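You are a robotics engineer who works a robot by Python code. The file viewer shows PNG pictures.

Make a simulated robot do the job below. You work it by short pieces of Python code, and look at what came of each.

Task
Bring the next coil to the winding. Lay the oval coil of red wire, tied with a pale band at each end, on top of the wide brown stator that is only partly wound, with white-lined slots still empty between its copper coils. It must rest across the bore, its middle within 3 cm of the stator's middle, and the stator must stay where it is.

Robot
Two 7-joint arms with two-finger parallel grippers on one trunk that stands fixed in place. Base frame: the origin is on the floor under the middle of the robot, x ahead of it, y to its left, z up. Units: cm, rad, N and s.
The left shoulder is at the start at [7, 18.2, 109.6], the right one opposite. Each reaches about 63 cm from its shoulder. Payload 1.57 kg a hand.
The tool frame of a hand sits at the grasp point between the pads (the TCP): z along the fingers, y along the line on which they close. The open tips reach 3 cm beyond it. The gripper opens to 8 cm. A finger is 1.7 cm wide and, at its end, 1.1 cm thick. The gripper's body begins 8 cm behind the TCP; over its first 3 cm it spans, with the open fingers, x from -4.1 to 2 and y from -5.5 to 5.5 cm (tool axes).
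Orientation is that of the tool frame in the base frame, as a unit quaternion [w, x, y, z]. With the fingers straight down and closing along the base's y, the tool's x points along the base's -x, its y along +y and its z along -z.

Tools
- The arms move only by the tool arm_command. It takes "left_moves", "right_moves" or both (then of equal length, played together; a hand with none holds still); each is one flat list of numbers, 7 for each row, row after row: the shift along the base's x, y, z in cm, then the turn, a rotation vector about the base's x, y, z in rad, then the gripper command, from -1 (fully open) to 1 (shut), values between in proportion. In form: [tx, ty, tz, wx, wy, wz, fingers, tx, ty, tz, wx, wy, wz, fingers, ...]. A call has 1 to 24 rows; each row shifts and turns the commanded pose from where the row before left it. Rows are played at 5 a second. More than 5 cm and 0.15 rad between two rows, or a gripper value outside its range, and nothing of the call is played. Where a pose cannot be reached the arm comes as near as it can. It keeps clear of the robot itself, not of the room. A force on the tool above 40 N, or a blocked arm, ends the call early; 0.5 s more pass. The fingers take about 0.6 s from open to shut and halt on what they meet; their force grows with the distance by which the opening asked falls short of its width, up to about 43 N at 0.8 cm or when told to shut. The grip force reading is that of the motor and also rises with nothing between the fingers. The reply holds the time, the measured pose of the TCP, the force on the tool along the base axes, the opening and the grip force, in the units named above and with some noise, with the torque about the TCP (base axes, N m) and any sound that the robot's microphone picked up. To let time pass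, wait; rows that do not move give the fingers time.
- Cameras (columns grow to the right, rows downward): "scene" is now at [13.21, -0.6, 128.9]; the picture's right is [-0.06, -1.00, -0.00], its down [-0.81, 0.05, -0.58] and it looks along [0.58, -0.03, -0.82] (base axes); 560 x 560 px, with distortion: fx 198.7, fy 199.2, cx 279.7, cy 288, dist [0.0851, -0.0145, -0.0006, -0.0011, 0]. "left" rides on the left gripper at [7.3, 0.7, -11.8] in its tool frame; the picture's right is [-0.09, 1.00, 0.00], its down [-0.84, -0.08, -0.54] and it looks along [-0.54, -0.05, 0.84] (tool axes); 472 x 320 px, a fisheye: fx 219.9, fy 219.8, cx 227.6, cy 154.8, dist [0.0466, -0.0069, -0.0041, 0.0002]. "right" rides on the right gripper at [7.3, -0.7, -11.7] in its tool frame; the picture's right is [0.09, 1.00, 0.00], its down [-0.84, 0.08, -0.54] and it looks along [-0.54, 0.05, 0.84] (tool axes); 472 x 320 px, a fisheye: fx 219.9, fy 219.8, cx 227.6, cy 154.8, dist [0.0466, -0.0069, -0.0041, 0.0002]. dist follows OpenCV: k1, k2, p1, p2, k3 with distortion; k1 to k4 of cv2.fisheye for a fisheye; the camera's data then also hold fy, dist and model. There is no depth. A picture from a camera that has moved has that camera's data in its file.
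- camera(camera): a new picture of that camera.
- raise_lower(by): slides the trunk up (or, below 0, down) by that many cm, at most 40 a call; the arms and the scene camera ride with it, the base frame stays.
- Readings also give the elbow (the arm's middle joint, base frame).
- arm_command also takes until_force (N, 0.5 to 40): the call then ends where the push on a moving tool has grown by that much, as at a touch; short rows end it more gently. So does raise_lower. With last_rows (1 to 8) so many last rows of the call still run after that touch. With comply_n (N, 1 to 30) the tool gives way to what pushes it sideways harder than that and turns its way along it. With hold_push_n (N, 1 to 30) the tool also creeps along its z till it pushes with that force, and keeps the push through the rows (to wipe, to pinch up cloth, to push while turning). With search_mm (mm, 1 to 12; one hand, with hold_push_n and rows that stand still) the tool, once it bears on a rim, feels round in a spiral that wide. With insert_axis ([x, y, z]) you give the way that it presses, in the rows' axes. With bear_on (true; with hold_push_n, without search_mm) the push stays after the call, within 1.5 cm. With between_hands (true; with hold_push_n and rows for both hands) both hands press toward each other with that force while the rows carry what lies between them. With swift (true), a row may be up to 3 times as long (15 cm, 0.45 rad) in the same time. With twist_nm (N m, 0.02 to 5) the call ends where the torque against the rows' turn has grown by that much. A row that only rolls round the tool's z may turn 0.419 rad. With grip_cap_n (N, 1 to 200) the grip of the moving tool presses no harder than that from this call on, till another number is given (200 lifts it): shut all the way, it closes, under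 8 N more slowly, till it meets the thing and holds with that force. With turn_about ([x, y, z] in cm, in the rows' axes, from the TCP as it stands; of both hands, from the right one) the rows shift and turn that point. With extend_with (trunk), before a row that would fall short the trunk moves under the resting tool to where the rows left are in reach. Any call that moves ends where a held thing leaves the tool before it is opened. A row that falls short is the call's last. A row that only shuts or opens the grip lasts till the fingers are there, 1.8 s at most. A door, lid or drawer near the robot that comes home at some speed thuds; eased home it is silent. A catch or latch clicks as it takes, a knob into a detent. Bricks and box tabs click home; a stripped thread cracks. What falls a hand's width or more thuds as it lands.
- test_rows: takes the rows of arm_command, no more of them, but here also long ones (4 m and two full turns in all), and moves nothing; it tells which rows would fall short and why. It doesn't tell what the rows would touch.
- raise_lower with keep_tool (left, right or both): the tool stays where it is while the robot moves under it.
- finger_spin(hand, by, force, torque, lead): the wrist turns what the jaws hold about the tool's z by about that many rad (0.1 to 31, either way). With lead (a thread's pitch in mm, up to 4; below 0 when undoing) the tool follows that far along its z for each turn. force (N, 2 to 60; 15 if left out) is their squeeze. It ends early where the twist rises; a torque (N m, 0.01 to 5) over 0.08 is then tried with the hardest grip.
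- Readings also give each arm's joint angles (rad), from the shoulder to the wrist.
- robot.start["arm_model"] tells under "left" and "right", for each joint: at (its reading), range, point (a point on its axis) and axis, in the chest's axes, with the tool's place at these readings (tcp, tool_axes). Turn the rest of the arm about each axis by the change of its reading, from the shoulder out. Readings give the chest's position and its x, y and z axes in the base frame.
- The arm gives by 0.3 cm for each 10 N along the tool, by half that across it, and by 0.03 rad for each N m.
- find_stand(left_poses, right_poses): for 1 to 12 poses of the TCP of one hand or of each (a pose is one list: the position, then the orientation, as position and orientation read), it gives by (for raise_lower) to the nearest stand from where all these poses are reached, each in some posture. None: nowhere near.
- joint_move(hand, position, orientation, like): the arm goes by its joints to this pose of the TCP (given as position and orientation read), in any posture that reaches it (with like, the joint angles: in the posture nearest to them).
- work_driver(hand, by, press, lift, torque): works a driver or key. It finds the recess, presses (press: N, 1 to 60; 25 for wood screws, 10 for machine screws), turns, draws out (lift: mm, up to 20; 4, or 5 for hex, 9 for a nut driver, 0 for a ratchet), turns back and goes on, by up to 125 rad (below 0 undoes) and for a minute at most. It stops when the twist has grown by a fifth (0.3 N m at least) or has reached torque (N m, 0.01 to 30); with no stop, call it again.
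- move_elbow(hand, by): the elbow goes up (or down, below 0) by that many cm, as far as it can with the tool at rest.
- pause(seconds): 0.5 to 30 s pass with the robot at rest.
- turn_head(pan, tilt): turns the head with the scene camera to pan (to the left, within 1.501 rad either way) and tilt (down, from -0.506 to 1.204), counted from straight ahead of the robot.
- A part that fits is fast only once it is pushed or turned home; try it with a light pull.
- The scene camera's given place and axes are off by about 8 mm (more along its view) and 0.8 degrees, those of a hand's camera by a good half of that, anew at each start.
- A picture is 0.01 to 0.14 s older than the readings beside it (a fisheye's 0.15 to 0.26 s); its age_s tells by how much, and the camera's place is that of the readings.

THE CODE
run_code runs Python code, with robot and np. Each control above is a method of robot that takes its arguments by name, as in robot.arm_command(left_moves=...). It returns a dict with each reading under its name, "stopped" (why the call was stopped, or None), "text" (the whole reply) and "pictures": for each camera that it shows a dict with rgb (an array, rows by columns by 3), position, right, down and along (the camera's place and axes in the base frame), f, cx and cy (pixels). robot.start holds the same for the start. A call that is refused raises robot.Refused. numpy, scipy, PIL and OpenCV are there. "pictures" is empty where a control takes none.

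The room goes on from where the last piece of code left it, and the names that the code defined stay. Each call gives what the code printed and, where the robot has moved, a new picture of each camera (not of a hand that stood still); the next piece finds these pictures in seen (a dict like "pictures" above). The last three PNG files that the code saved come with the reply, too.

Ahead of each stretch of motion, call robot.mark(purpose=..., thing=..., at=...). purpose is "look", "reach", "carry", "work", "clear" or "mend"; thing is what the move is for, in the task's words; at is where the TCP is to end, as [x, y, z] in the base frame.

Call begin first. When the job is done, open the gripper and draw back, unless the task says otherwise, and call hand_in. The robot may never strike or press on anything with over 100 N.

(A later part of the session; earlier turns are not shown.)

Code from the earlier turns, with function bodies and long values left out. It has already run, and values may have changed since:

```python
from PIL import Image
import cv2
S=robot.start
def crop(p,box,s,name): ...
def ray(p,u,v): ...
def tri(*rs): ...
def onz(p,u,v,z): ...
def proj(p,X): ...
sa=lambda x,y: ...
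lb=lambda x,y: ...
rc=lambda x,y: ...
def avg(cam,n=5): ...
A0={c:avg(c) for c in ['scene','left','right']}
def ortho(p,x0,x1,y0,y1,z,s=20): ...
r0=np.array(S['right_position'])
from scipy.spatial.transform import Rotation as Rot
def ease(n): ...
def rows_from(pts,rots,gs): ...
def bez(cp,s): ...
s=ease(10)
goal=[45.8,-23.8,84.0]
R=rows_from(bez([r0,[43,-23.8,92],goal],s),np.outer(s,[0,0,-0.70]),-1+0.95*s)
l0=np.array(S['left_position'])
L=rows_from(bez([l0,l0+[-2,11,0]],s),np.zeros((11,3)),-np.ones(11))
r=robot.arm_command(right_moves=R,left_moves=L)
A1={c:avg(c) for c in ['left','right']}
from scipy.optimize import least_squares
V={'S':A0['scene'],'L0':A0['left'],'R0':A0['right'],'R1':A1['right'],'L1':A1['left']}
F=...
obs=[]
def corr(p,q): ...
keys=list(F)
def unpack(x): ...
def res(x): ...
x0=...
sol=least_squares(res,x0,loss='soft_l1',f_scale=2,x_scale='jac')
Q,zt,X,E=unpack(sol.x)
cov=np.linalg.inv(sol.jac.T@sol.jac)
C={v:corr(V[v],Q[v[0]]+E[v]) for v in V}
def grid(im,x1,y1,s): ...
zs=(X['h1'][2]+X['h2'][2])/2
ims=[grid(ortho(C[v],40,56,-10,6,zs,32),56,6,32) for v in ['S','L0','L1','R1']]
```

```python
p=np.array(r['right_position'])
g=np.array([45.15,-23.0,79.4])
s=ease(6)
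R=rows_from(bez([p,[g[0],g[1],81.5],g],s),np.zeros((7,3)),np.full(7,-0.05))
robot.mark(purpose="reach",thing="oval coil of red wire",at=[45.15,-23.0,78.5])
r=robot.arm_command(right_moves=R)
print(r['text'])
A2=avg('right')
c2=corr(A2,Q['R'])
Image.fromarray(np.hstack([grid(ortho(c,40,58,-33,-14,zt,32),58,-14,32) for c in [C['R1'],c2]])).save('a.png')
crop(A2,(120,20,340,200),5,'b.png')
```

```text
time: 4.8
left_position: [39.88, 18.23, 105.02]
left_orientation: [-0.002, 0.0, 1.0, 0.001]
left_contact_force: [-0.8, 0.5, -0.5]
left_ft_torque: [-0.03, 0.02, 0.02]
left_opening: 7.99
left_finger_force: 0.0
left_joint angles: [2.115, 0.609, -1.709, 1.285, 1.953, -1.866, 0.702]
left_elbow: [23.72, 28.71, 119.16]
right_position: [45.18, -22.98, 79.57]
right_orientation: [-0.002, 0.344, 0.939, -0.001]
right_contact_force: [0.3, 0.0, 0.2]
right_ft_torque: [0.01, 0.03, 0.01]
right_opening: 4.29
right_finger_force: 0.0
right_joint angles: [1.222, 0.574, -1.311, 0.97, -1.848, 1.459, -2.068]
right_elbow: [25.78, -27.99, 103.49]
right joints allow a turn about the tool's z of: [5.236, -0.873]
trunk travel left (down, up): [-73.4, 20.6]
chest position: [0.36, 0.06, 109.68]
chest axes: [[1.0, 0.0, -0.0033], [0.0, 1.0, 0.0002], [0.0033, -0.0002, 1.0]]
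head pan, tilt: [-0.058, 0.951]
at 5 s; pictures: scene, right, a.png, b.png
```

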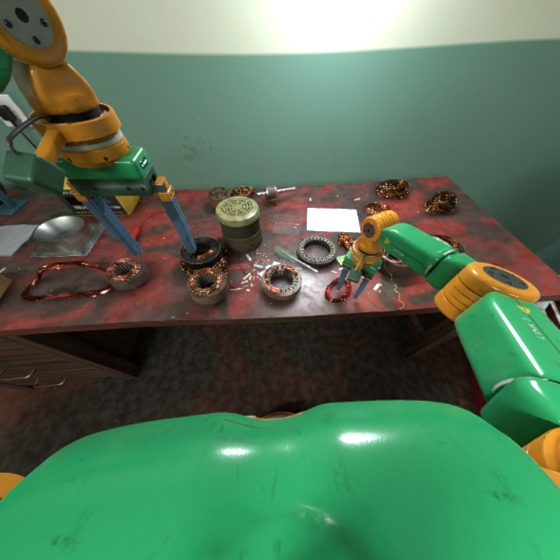

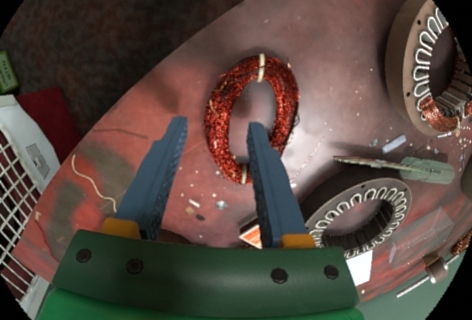

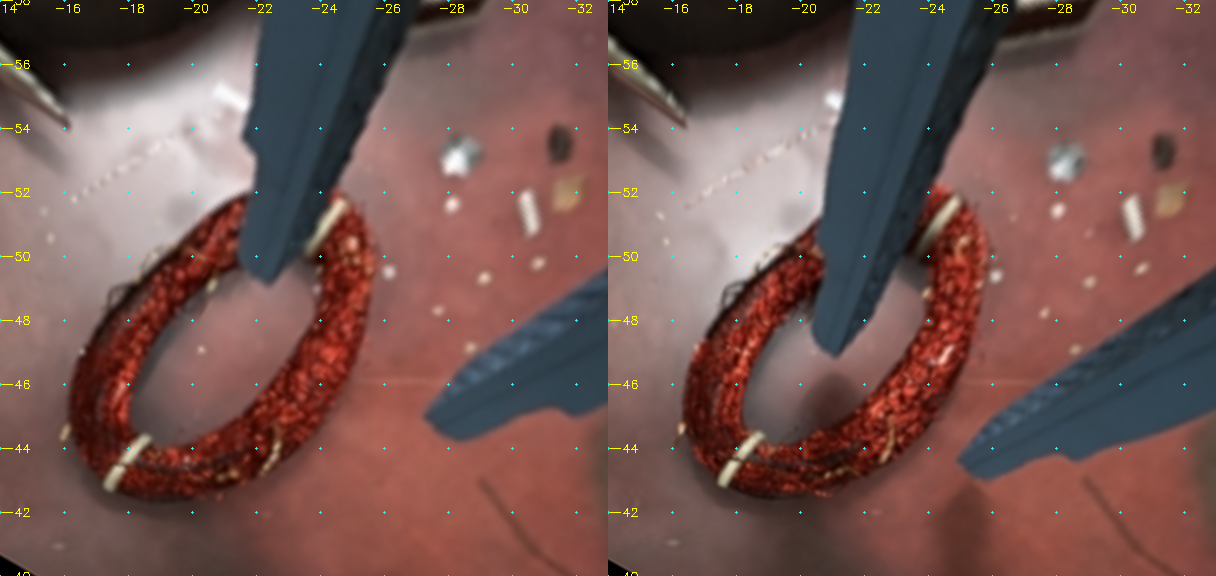

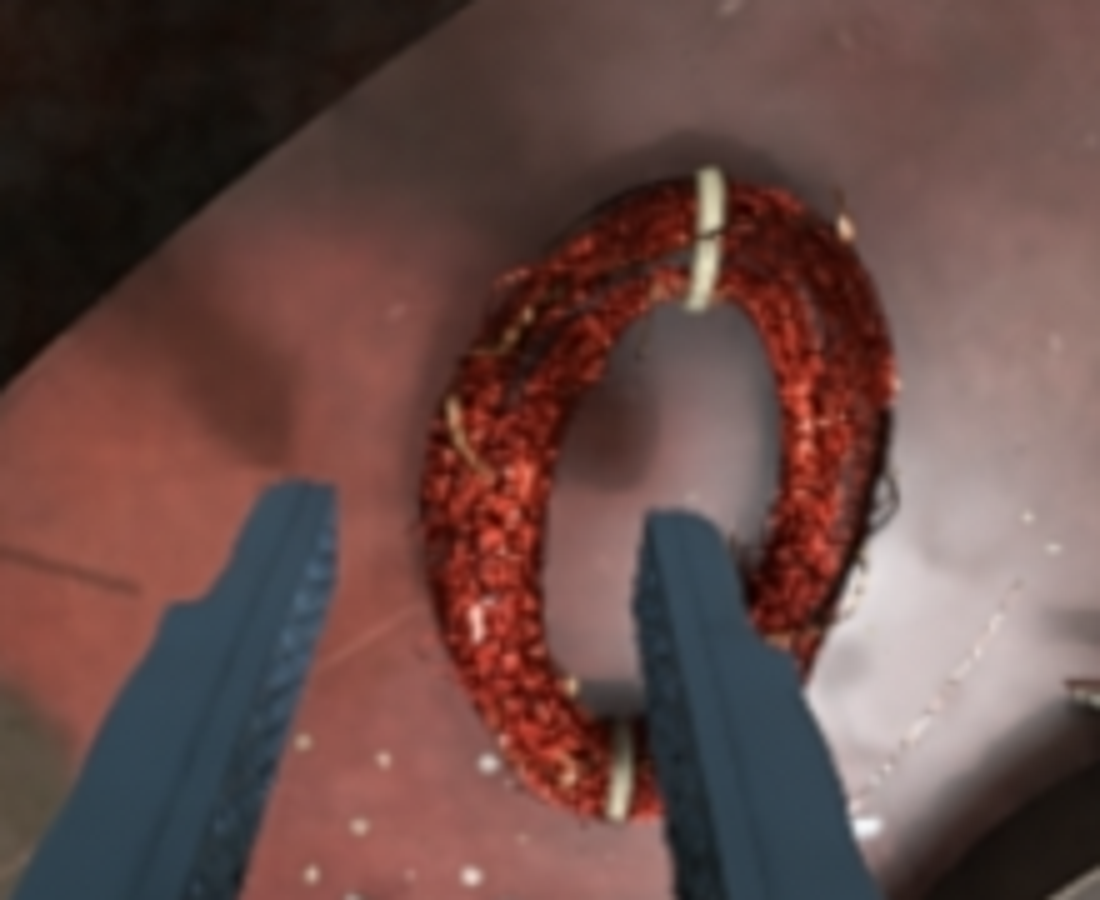

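```python
steps=[0.25,0.2,0.15,0.15,0.15,0.15,0.1]
R=[]
for d in steps: R+=[0,0,-d,0,0,0,-0.05]
r=robot.arm_command(right_moves=R,until_force=3)
print(r['stopped'],r['right_position'],r['right_contact_force'])
up=0.2 if r['stopped'] else 0
r=robot.arm_command(right_moves=[0,0,up,0,0,0,1, 0,0,0,0,0,0,1, 0,0,0,0,0,0,1],grip_cap_n=25)
print(r['text'])
```

```text
None [45.15, -22.98, 78.51] [0.5, 0.3, -0.3]
time: 8.4
left_position: [39.89, 18.22, 105.02]
left_orientation: [-0.002, 0.0, 1.0, 0.001]
left_contact_force: [0.0, 0.0, 1.1]
left_mean force: [-0.06, -0.03, 0.04]
left_ft_torque: [-0.01, -0.04, -0.02]
left_opening: 7.99
left_finger_force: 0.0
left_joint angles: [2.115, 0.609, -1.709, 1.285, 1.953, -1.866, 0.702]
left_elbow: [23.72, 28.71, 119.16]
right_position: [45.23, -23.14, 78.48]
right_orientation: [-0.002, 0.343, 0.939, -0.001]
right_contact_force: [-0.5, 0.1, -0.5]
right_mean force: [-0.01, 0.11, 0.03]
right_ft_torque: [0.01, 0.01, -0.01]
right_opening: 1.84
right_finger_force: 22.0
right_joint angles: [1.203, 0.552, -1.316, 0.92, -1.852, 1.429, -2.093]
right_elbow: [25.5, -27.85, 103.01]
right joints allow a turn about the tool's z of: [5.236, -0.873]
trunk travel left (down, up): [-73.4, 20.6]
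chest position: [0.37, 0.06, 109.68]
chest axes: [[1.0, 0.0, -0.0034], [0.0, 1.0, 0.0002], [0.0034, -0.0002, 1.0]]
head pan, tilt: [-0.058, 0.951]
at 8 s; pictures: scene, right
```

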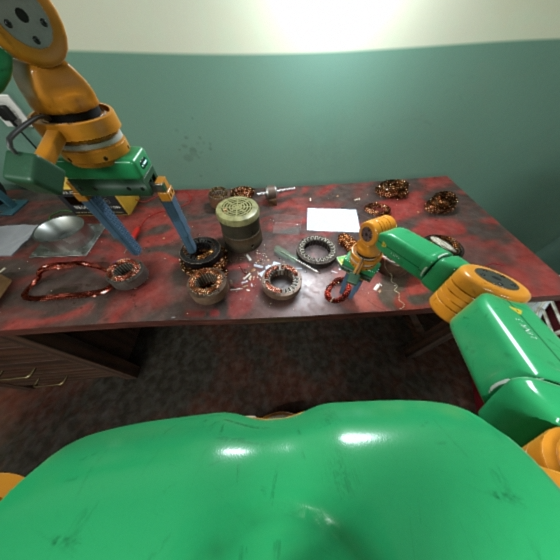

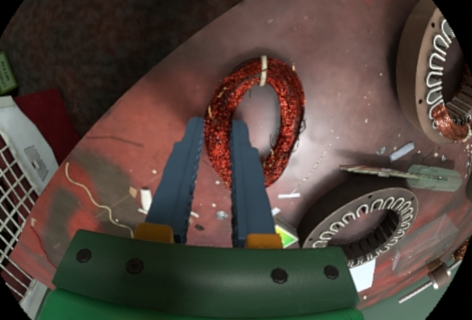

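```python
G0=avg('right')
p=np.array(r['right_position'])
g=np.array([48.35,-5.3,85.6])
s=ease(14)
R=rows_from(bez([p,p+[0,0,9],[47.5,-11,89],g],s),np.outer(s,[0,0,-0.05]),np.ones(15))
R+=[0,0,0,0,0,0,1]*2
robot.mark(purpose="carry",thing="oval coil of red wire onto the partly wound stator",at=[48.35,-5.3,83.2])
r=robot.arm_command(right_moves=R)
print(r['text'])
A3={c:avg(c) for c in ['scene','left','right']}
c3=corr(A3['right'],Q['R'])
crop(A3['right'],(140,10,380,220),5,'a.png')
Image.fromarray(np.hstack([grid(ortho(c3,42,58,-12,6,z,32),58,6,32) for z in [78.8,r['right_position'][2]-2.3]])).save('b.png')
```

```text
time: 11.5
left_position: [39.86, 18.22, 105.01]
left_orientation: [-0.002, 0.0, 1.0, 0.0]
left_contact_force: [0.1, -0.4, 0.5]
left_ft_torque: [0.0, -0.01, 0.01]
left_opening: 7.99
left_finger_force: 0.1
left_joint angles: [2.117, 0.609, -1.707, 1.283, 1.953, -1.868, 0.702]
left_elbow: [23.47, 28.79, 119.43]
right_position: [48.22, -7.48, 86.58]
right_orientation: [0.0, 0.364, 0.932, 0.0]
right_contact_force: [-0.6, -0.8, -1.4]
right_ft_torque: [-0.07, 0.02, 0.02]
right_opening: 1.84
right_finger_force: 23.0
right_joint angles: [1.511, -0.208, -1.269, 0.105, -1.888, 1.541, -2.091]
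right_elbow: [28.09, -11.34, 109.06]
right hand out of reach, approached as far as the arm can: row 12 (row 12: the arm is stretched; short by 1.4 cm and 0.0 rad)
right joints allow a turn about the tool's z of: [5.061, -1.047]
trunk travel left (down, up): [-73.4, 20.6]
chest position: [0.42, 0.05, 109.71]
chest axes: [[1.0, 0.0, -0.0039], [0.0, 1.0, -0.0007], [0.0039, 0.0007, 1.0]]
head pan, tilt: [-0.058, 0.951]
at 11 s; pictures: scene, right, a.png, b.png
```

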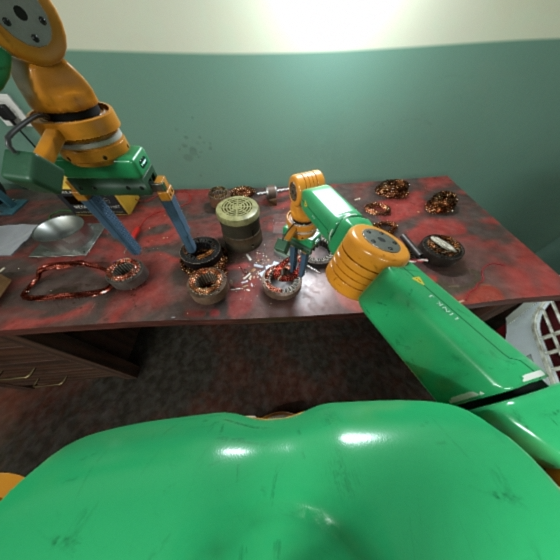

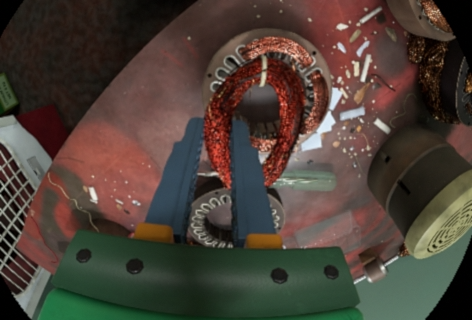

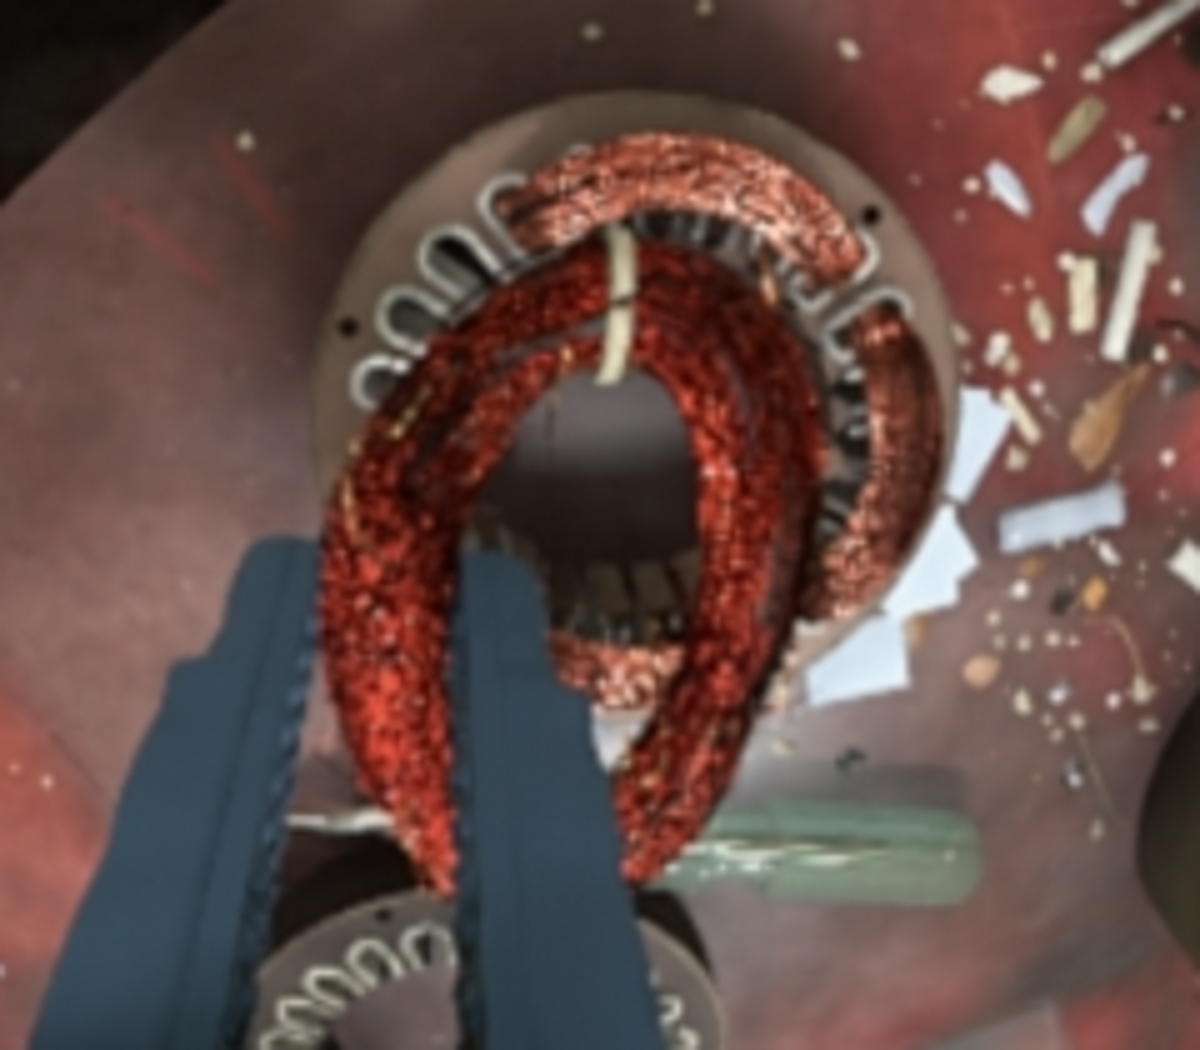

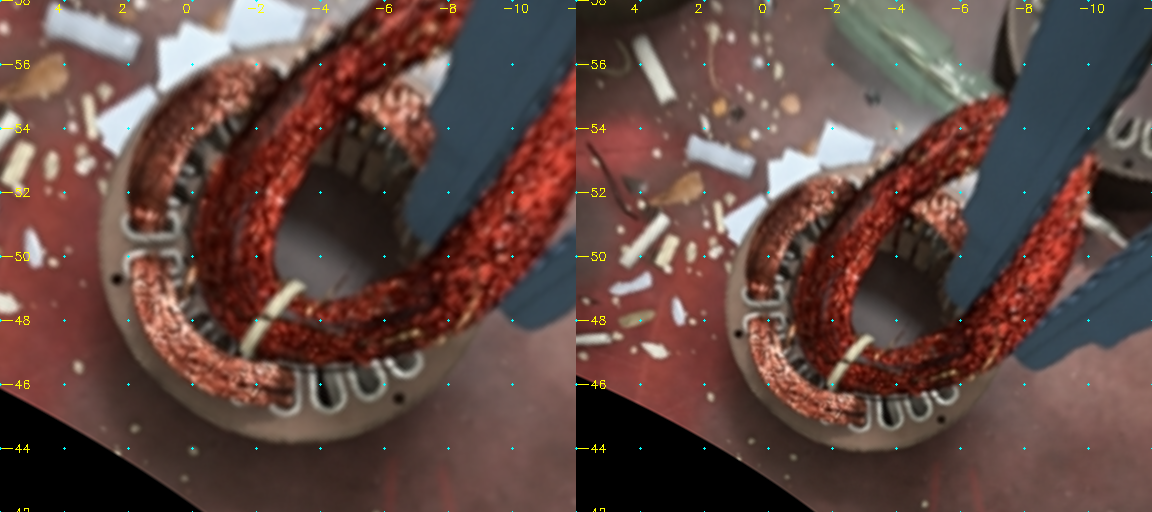

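```python
r3=lambda x,y:ray(c3,140+(x+.5)/5-.5,10+(y+.5)/5-.5)
r1=lambda x,y:ray(C['R1'],150+(x+.5)/4-.5,0+(y+.5)/4-.5)
h2=tri(r3(347,327),r1(960,42));print('h2',h2)
print('strip',tri(r3(1063,517),ray(C['L0'],*proj(V['L0'],np.array([68-166/20,18-274/20,74.5]))[0])))
zs=h2[0][2]
def at(rr,z): return rr[0]+rr[1]*(z-rr[0][2])/rr[1][2]
for z in [78.5,zs,79.5]:
    pts=[at(r3(*q),z) for q in [(313,410),(335,310),(400,200),(500,122),(620,91),(740,105),(850,170),(930,280),(960,380),(945,500),(890,605)]]
    pts=np.array(pts)[:,:2]
    f=least_squares(lambda c:np.linalg.norm(pts-c[:2],axis=1)-c[2],[50,-3,6])
    pts1=np.array([at(r1(*q),z) for q in [(945,5),(918,100),(910,200),(922,300),(960,380),(1020,432),(1070,440)]])[:,:2]
    print(z,f.x,np.abs(f.fun).max(),np.linalg.norm(pts1-f.x[:2],axis=1))
p=np.array(r['right_position'])
print('near band',at(r3(620,305),p[2]-1.9)-p)
ax=np.array([np.cos(-.75),np.sin(-.75),0])
for a in [0.03,0.05,0.07,0.09]:
    w=-a*ax
    Rm=Rot.from_rotvec(w)
    off=Rm.apply([1.85,1.99,-2.5])
    g=np.array([50.3,-3.3,82.2])-off
    print(a,Rm.apply([0,0,21]),g,robot.test_rows(right_moves=[float(x) for x in list(g-p)+list(w)+[1,0,0,-2.5,0,0,0,1,0,0,4,0,0,0,1]])['text'])
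crop(A3['left'],(70,70,190,180),8,'a.png')
```

```text
h2 (array([45.43, -6.46, 78.73]), [0.13, 0.13])
strip (array([59.02,  4.07, 75.76]), [0.07, 0.07])
78.5 [50.671 -3.378  6.369] 0.14103651901878855 [6.809 6.469 6.259 6.159 6.01  5.975 5.949]
78.73 [50.584 -3.37   6.295] 0.1393983299702537 [6.861 6.574 6.395 6.299 6.123 6.018 5.924]
79.5 [50.294 -3.344  6.047] 0.13391396233084496 [7.066 6.94  6.852 6.769 6.515 6.204 5.901]
near band [-1.58   5.009 -1.9  ]
0.03 [ 0.429  0.461 20.991] [48.502 -5.234 84.78 ] right hand would fall short: row 1 (row 1: the arm is stretched; short by 2.6 cm and 0.035 rad; no clear posture reaches the last pose from here; it does with the tool turned by [0.192, -0.175, 0.0] rad about the base axes; with extend_with the robot looks for a place from which the rows are in reach)
0.05 [ 0.715  0.768 20.974] [48.537 -5.196 84.833] right hand would fall short: row 1 (row 1: the arm is stretched; short by 2.7 cm and 0.052 rad; no clear posture reaches the last pose from here; it does with the tool turned by [0.192, -0.175, 0.0] rad about the base axes; with extend_with the robot looks for a place from which the rows are in reach)
0.07 [ 1.001  1.075 20.949] [48.574 -5.157 84.884] right hand would fall short: row 1 (row 1: the arm is stretched; short by 2.8 cm and 0.07 rad; no clear posture reaches the last pose from here; it does with the tool turned by [0.017, -0.262, 0.017] rad about the base axes; with extend_with the robot looks for a place from which the rows are in reach)
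0.09 [ 1.287  1.381 20.915] [48.611 -5.118 84.934] right hand would fall short: row 1 (row 1: the arm is stretched; short by 2.8 cm and 0.087 rad; no clear posture reaches the last pose from here; it does with the tool turned by [0.384, -0.349, 0.0] rad about the base axes; with extend_with the robot looks for a place from which the rows are in reach)
at 11 s; pictures: scene, a.png
```

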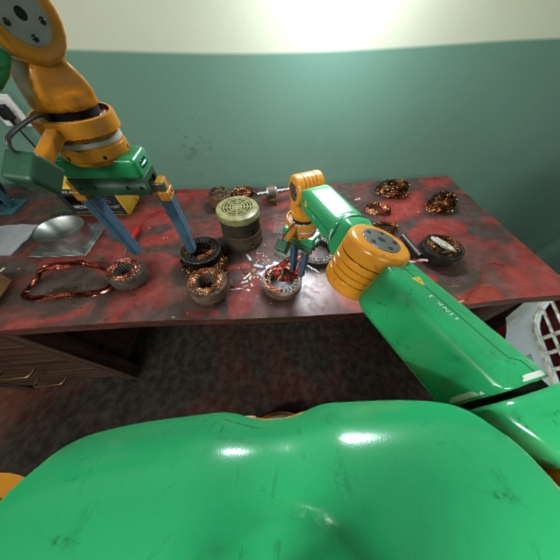

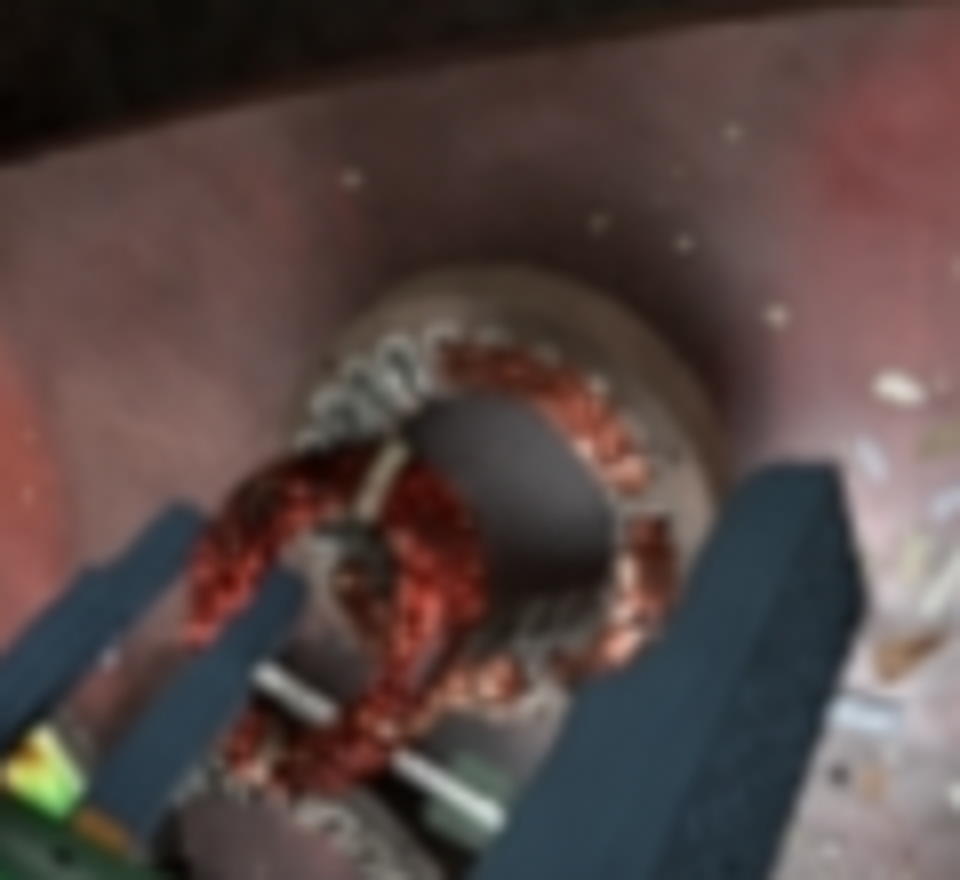

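```python
for a in [0.05,0.07,0.09,0.11,0.13]:
    w=a*ax
    Rm=Rot.from_rotvec(w)
    off=Rm.apply([1.8,1.93,-2.5])
    g=np.array([50.4,-3.3,82.2])-off
    print(a,Rm.apply([0,0,21]),g,robot.test_rows(right_moves=[float(x) for x in list(g-p)+list(w)+[1,0,0,-2.5,0,0,0,1,0,0,4,0,0,0,1]])['text'])
```

```text
0.05 [-0.715 -0.768 20.974] [48.517 -5.319 84.565] right hand would fall short: row 2 (row 2: the arm is stretched; short by 0.8 cm and 0.0 rad; another posture of the arm reaches the last pose; with extend_with the robot looks for a place from which the rows are in reach)
0.07 [-1.001 -1.075 20.949] [48.485 -5.353 84.509] every row is in reach
0.09 [-1.287 -1.381 20.915] [48.454 -5.387 84.453] right hand would fall short: row 1 (row 1: joint 4 at its end (1 is at the shoulder); short by 1.7 cm and 0.052 rad; another posture of the arm reaches the last pose; with extend_with the robot looks for a place from which the rows are in reach)
0.11 [-1.571 -1.687 20.873] [48.424 -5.419 84.395] right hand would fall short: row 1 (row 1: joint 4 at its end (1 is at the shoulder); short by 2.0 cm and 0.07 rad; another posture of the arm reaches the last pose; with extend_with the robot looks for a place from which the rows are in reach)
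0.13 [-1.856 -1.992 20.823] [48.394 -5.451 84.337] right hand would fall short: row 1 (row 1: joint 4 at its end (1 is at the shoulder); short by 2.5 cm and 0.105 rad; another posture of the arm reaches the last pose; with extend_with the robot looks for a place from which the rows are in reach)
at 11 s; pictures: scene
```

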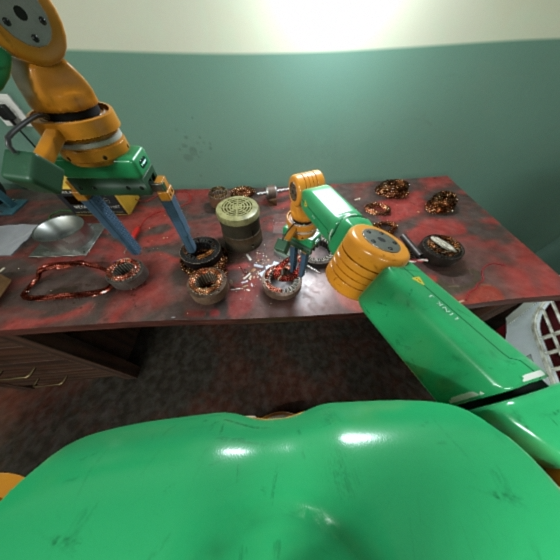

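```python
M=S['arm_model']['right']
def fk(q):
    pts=[np.array(x,float) for x in M['point']]+[np.array(M['tcp'],float)]
    axs=[np.array(x,float) for x in M['axis']]
    T=np.array(M['tool_axes'],float)
    for i in range(7):
        Rm=Rot.from_rotvec(axs[i]/np.linalg.norm(axs[i])*(q[i]-M['at'][i]))
        for j in range(i+1,8): pts[j]=pts[i]+Rm.apply(pts[j]-pts[i])
        for j in range(i+1,7): axs[j]=Rm.apply(axs[j])
        T=Rm.apply(T)
    return pts,T
q=list(r['right_joint angles'])
print(fk(q)[0][-1]+r['chest position'])
for q4 in [0.035,0.105,0.2,0.3,0.4,0.5,0.6,0.8]:
    qq=list(q);qq[3]=q4;pts,_=fk(qq);print(q4,np.linalg.norm(pts[5]-pts[1]))
pts,_=fk(q);sh=p+(pts[1]-pts[-1]);print(sh,pts[5]-pts[-1])
def plan(a,n=6):
    w=a*ax
    Rm=Rot.from_rotvec(w)
    g=np.array([50.4,-3.3,82.2])-Rm.apply([1.8,1.93,-2.5])
    s=ease(n)
    return rows_from(bez([p,g],s),np.outer(s,w),np.ones(n+1)),g,Rm
for a in [0.05,0.06,0.07,0.08,0.09,0.11]:
    R,g,Rm=plan(a)
    print(a,[round(np.linalg.norm(g+[0,0,dz]+Rm.apply(pts[5]-pts[-1])-sh),2) for dz in [0,-2.5,3]])
    print(robot.test_rows(right_moves=R+[0,0,-.3,0,0,0,1]*8+[0,0,1.5,0,0,0,0]*2+[-1.5,-2,1.5,0,0,0,0]*5)['text'])
```

```text
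[48.011 -7.327 87.019]
0.035 42.06538542944916
0.105 42.17053291084494
0.2 42.230728456551006
0.3 42.19133492010184
0.4 42.04664984282125
0.5 41.79703657229187
0.6 41.443122018303995
0.8 40.42620500791506
[  7.328 -18.183 109.291] [-0.131 -0.025 21.   ]
0.05 [np.float64(42.28), np.float64(42.57), np.float64(42.12)]
every row is in reach
0.06 [np.float64(42.08), np.float64(42.38), np.float64(41.92)]
every row is in reach
0.07 [np.float64(41.88), np.float64(42.19), np.float64(41.72)]
right hand would fall short: row 16, 17, 18, 19, 20, 21 (row 16: joint 4 at its end (1 is at the shoulder); short by 0.8 cm and 0.0 rad; another posture of the arm reaches the last pose; with extend_with the robot looks for a place from which the rows are in reach)
0.08 [np.float64(41.69), np.float64(42.0), np.float64(41.52)]
right hand would fall short: row 5 (row 5: joint 4 at its end (1 is at the shoulder); short by 0.6 cm and 0.017 rad; another posture of the arm reaches the last pose; with extend_with the robot looks for a place from which the rows are in reach)
0.09 [np.float64(41.5), np.float64(41.81), np.float64(41.32)]
right hand would fall short: row 4, 17, 18, 19, 20, 21 (row 4: joint 4 at its end (1 is at the shoulder); short by 0.7 cm and 0.017 rad; another posture of the arm reaches the last pose; with extend_with the robot looks for a place from which the rows are in reach)
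0.11 [np.float64(41.11), np.float64(41.43), np.float64(40.93)]
right hand would fall short: row 3, 5 (row 3: joint 4 at its end (1 is at the shoulder); short by 0.7 cm and 0.035 rad; another posture of the arm reaches the last pose; with extend_with the robot looks for a place from which the rows are in reach)
at 11 s; pictures: scene
```

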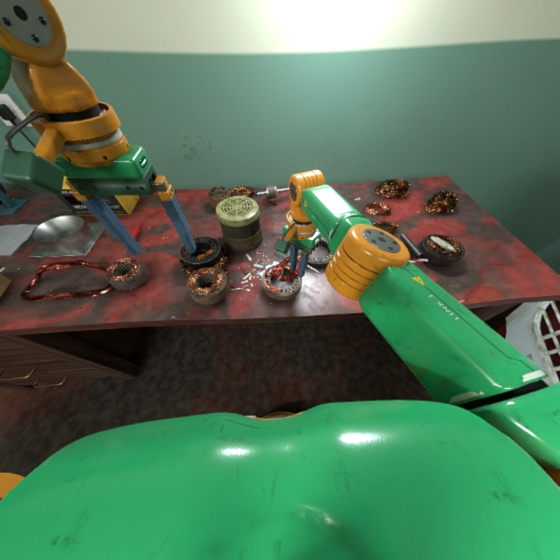

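```python
R,g,Rm=plan(0.06)
robot.mark(purpose="carry",thing="oval coil of red wire onto the partly wound stator",at=[float(g[0]),float(g[1]),83.0])
r=robot.arm_command(right_moves=R)
print(g);print(r['text'])
A4={c:avg(c) for c in ['left','right']}
c4=corr(A4['right'],Q['R'])
crop(A4['right'],(140,10,380,220),5,'a.png')
Image.fromarray(np.hstack([grid(ortho(c4,42,58,-12,6,z,32),58,6,32) for z in [78.8,r['right_position'][2]-2.15]])).save('b.png')
```

```text
[48.501 -5.336 84.537]
time: 13.1
left_position: [39.82, 18.27, 105.01]
left_orientation: [-0.002, 0.0, 1.0, 0.001]
left_contact_force: [0.4, -0.2, -0.3]
left_ft_torque: [-0.03, -0.04, 0.0]
left_opening: 7.99
left_finger_force: 0.0
left_joint angles: [2.126, 0.607, -1.721, 1.283, 1.962, -1.862, 0.698]
left_elbow: [23.54, 29.05, 119.12]
right_position: [48.32, -5.15, 84.47]
right_orientation: [0.01, 0.363, 0.931, 0.029]
right_contact_force: [0.9, 0.7, -0.9]
right_ft_torque: [-0.06, 0.01, 0.05]
right_opening: 1.84
right_finger_force: 22.6
right_joint angles: [1.47, -0.281, -1.328, 0.016, -1.81, 1.422, -2.105]
right_elbow: [27.32, -10.35, 108.24]
right joints allow a turn about the tool's z of: [5.061, -1.047]
trunk travel left (down, up): [-73.4, 20.6]
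chest position: [0.4, 0.1, 109.72]
chest axes: [[1.0, 0.0, -0.0037], [0.0, 1.0, -0.0011], [0.0037, 0.0011, 1.0]]
head pan, tilt: [-0.058, 0.951]
at 13 s; pictures: scene, right, a.png, b.png
```

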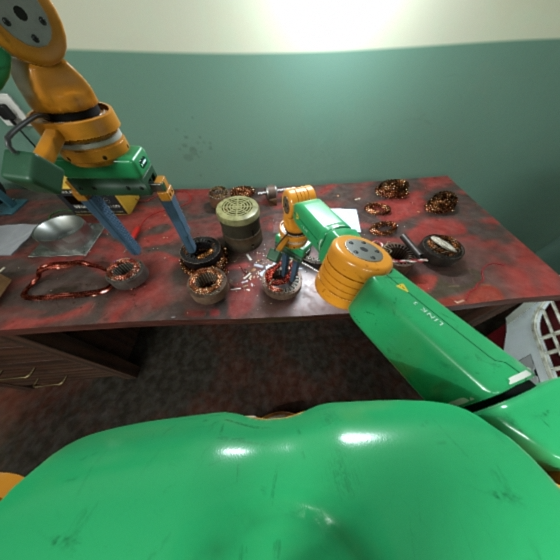

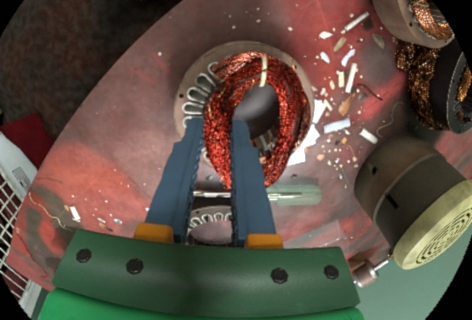

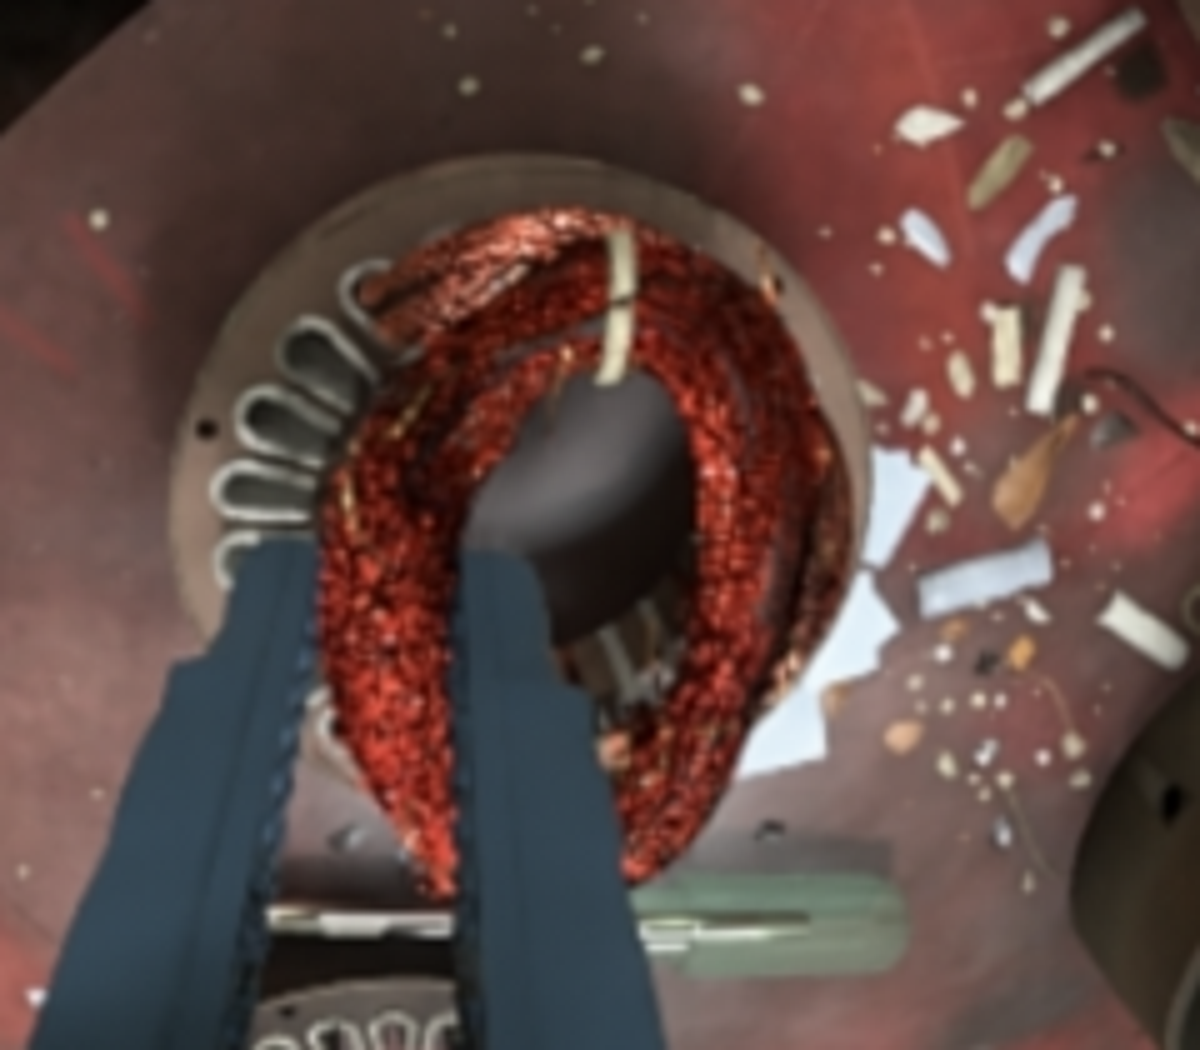

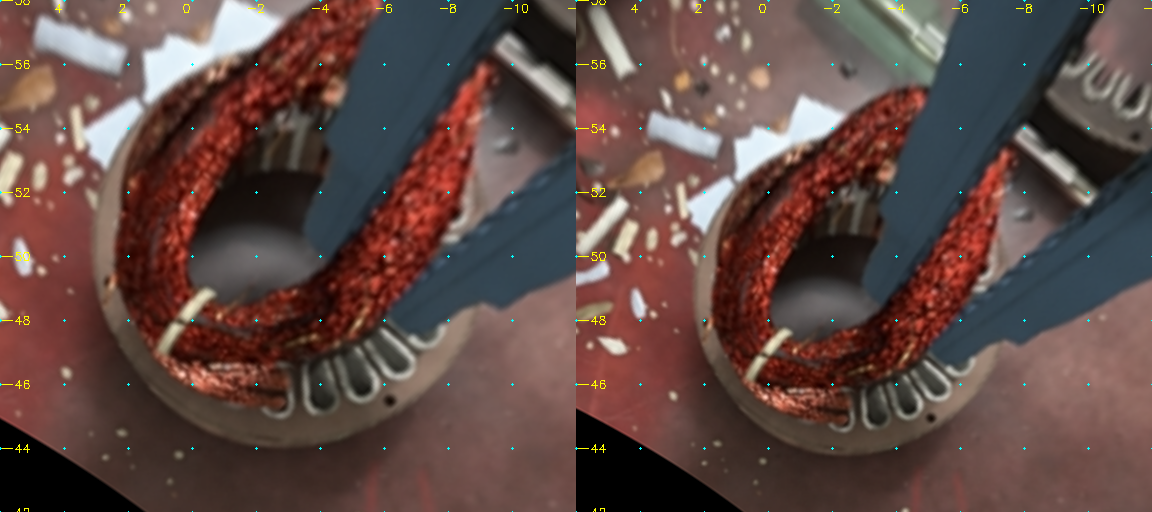

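```python
steps=[0.25,0.25,0.2]+[0.12]*15
R=[]
for d in steps: R+=[0,0,-d,0,0,0,1]
print(robot.test_rows(right_moves=R)['text'])
r=robot.arm_command(right_moves=R,until_force=2.2)
print(r['text'])
A5={c:avg(c) for c in ['left','right']}
crop(A5['right'],(140,10,380,220),5,'a.png')
crop(A5['left'],(70,70,190,180),8,'b.png')
```

```text
every row is in reach
time: 16.0
left_position: [39.85, 18.25, 105.0]
left_orientation: [-0.001, 0.0, 1.0, 0.001]
left_contact_force: [-0.2, 1.1, 0.2]
left_ft_torque: [0.02, -0.03, 0.04]
left_opening: 7.99
left_finger_force: 0.1
left_joint angles: [2.124, 0.609, -1.721, 1.285, 1.96, -1.861, 0.698]
left_elbow: [23.54, 29.05, 119.12]
right_position: [48.12, -5.23, 83.06]
right_orientation: [0.011, 0.362, 0.932, 0.028]
right_contact_force: [-0.2, -0.2, -0.8]
right_ft_torque: [-0.01, 0.0, 0.01]
right_opening: 1.84
right_finger_force: 22.5
right_joint angles: [1.431, -0.278, -1.337, 0.021, -1.812, 1.386, -2.103]
right_elbow: [27.19, -10.16, 107.05]
right joints allow a turn about the tool's z of: [5.061, -1.047]
trunk travel left (down, up): [-73.4, 20.6]
chest position: [0.41, 0.08, 109.75]
chest axes: [[1.0, 0.0, -0.0037], [0.0, 1.0, -0.0009], [0.0037, 0.0009, 1.0]]
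head pan, tilt: [-0.058, 0.951]
stopped in row 12 (right hand): the force on the tool changed by as much as was asked; the commanded pose now lies on the row's line, as far along as the tool got
at 16 s; pictures: scene, right, a.png, b.png
```

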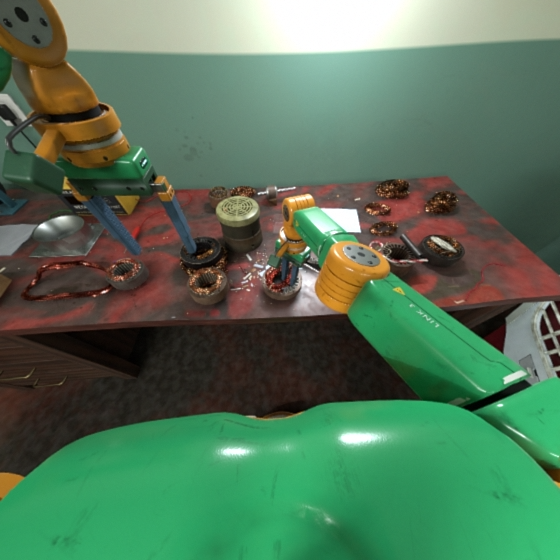

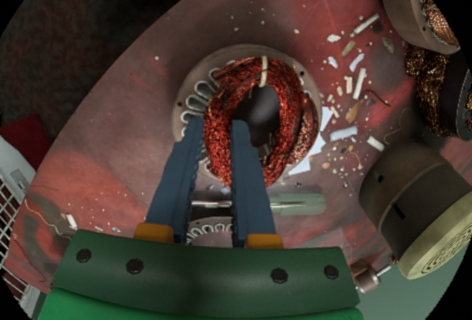

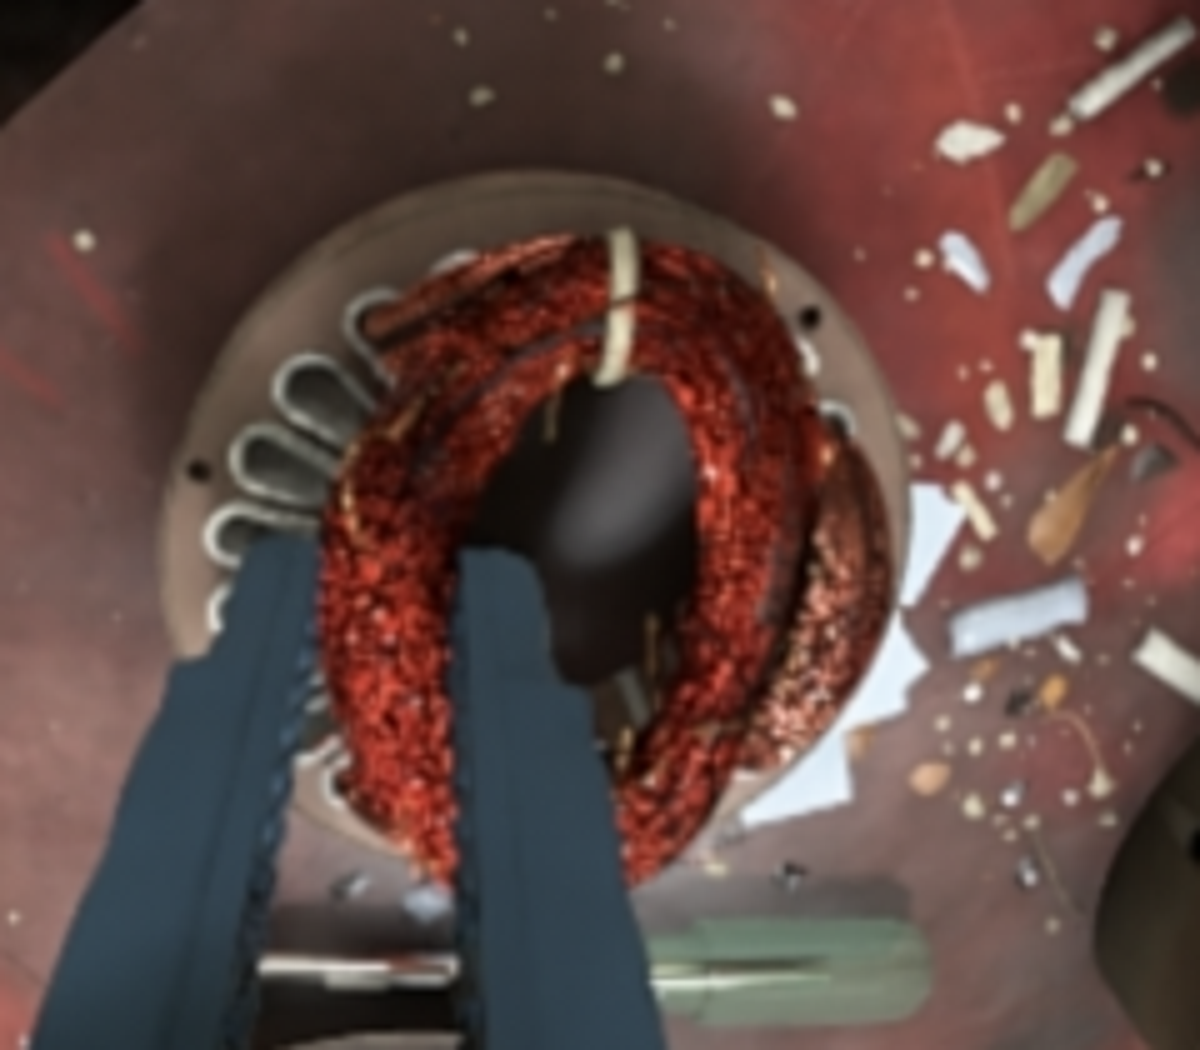

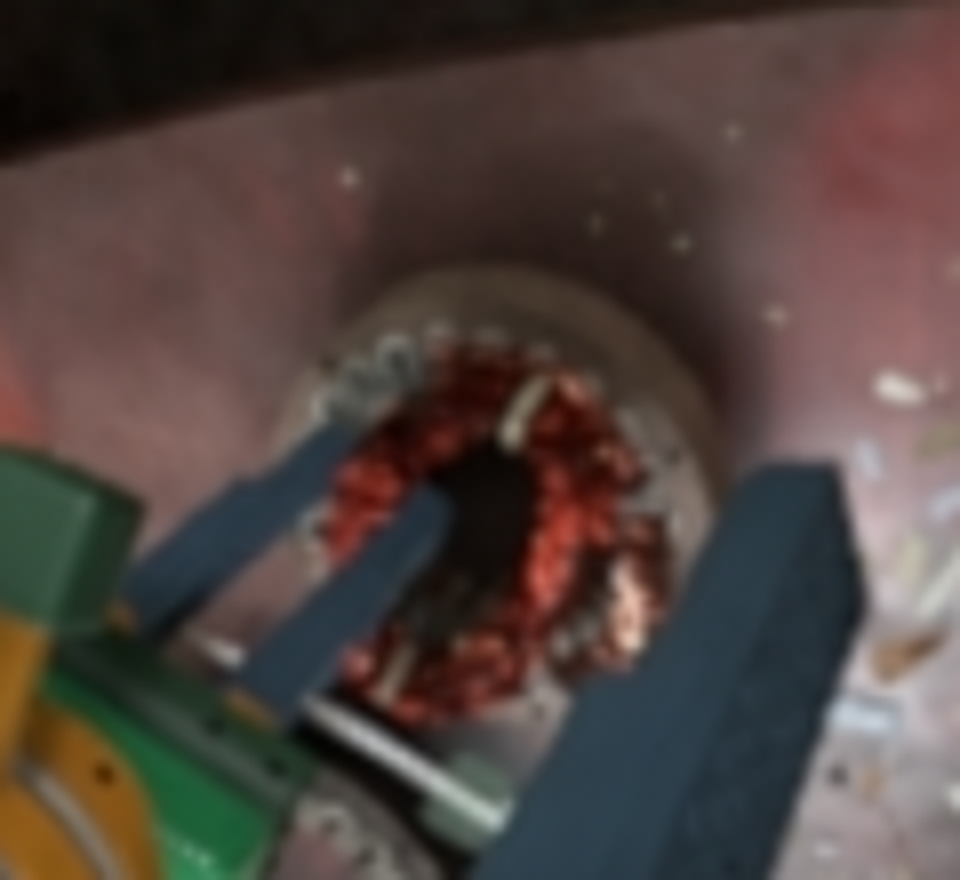

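```python
p=np.array(r['right_position'])
op=[0,0,0,0,0,0,0.4, 0,0,0,0,0,0,0.2, 0,0,0,0,0,0,0.05, 0,0,0,0,0,0,0.05]
opts={}
for name,cp,un in [('up',[p,p+[0,-.3,5],p+[-.8,-2,11]],1),('back',[p,p+[0,0,6],p+[0,-1,11],[41,-17,94]],1),('back2',[p,p+[0,0,6],p+[1,-5,11],[45,-19,94]],1),('side',[p,p+[0,0,6],p+[.5,-5,11],[48.8,-17,94]],1)]:
    s=ease(12)
    R=rows_from(bez(cp,s),np.outer(s,-0.06*ax*un),np.full(13,0.05))
    opts[name]=(R,cp[-1])
    print(name,robot.test_rows(right_moves=op+R)['text'])
```

```text
up every row is in reach
back right hand would fall short: row 9, 10, 11, 12, 13, 14, 15, 16 (row 9: joint 4 at its end (1 is at the shoulder); short by 1.0 cm and 0.0 rad; another posture of the arm reaches the last pose; with extend_with the robot looks for a place from which the rows are in reach)
back2 right hand would fall short: row 10, 11, 12, 13, 14, 15 (row 10: joint 4 at its end (1 is at the shoulder); short by 2.4 cm and 0.0 rad; another posture of the arm reaches the last pose; with extend_with the robot looks for a place from which the rows are in reach)
side every row is in reach
at 16 s; pictures: scene
```

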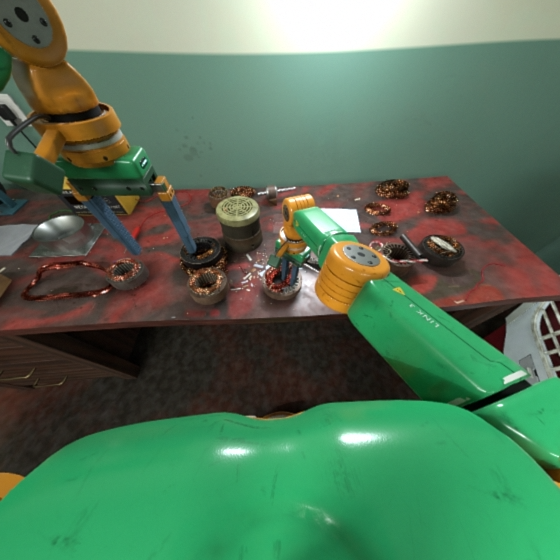

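```python
end=p+[-1.2,-3,13]
robot.mark(purpose="clear",thing="oval coil of red wire",at=[float(x) for x in end])
r=robot.arm_command(right_moves=op)
print(r['stopped'],r['right_position'],r['right_opening'],r['right_contact_force'])
crop(avg('right',3),(140,10,380,220),5,'a.png')
s=ease(9)
Rup=rows_from(bez([p,p+[0,-.3,6],end],s),np.outer(s,-0.06*ax),0.05-1.05*np.clip((s-0.35)/0.5,0,1))
print(robot.test_rows(right_moves=Rup)['text'])
```

```text
None [48.24, -5.26, 82.96] 3.78 [1.7, 0.0, -0.2]
right hand would fall short: row 4, 7 (row 4: joint 4 at its end (1 is at the shoulder); short by 1.1 cm and 0.0 rad; another posture of the arm reaches the last pose; with extend_with the robot looks for a place from which the rows are in reach)
at 18 s; pictures: scene, right, a.png
```

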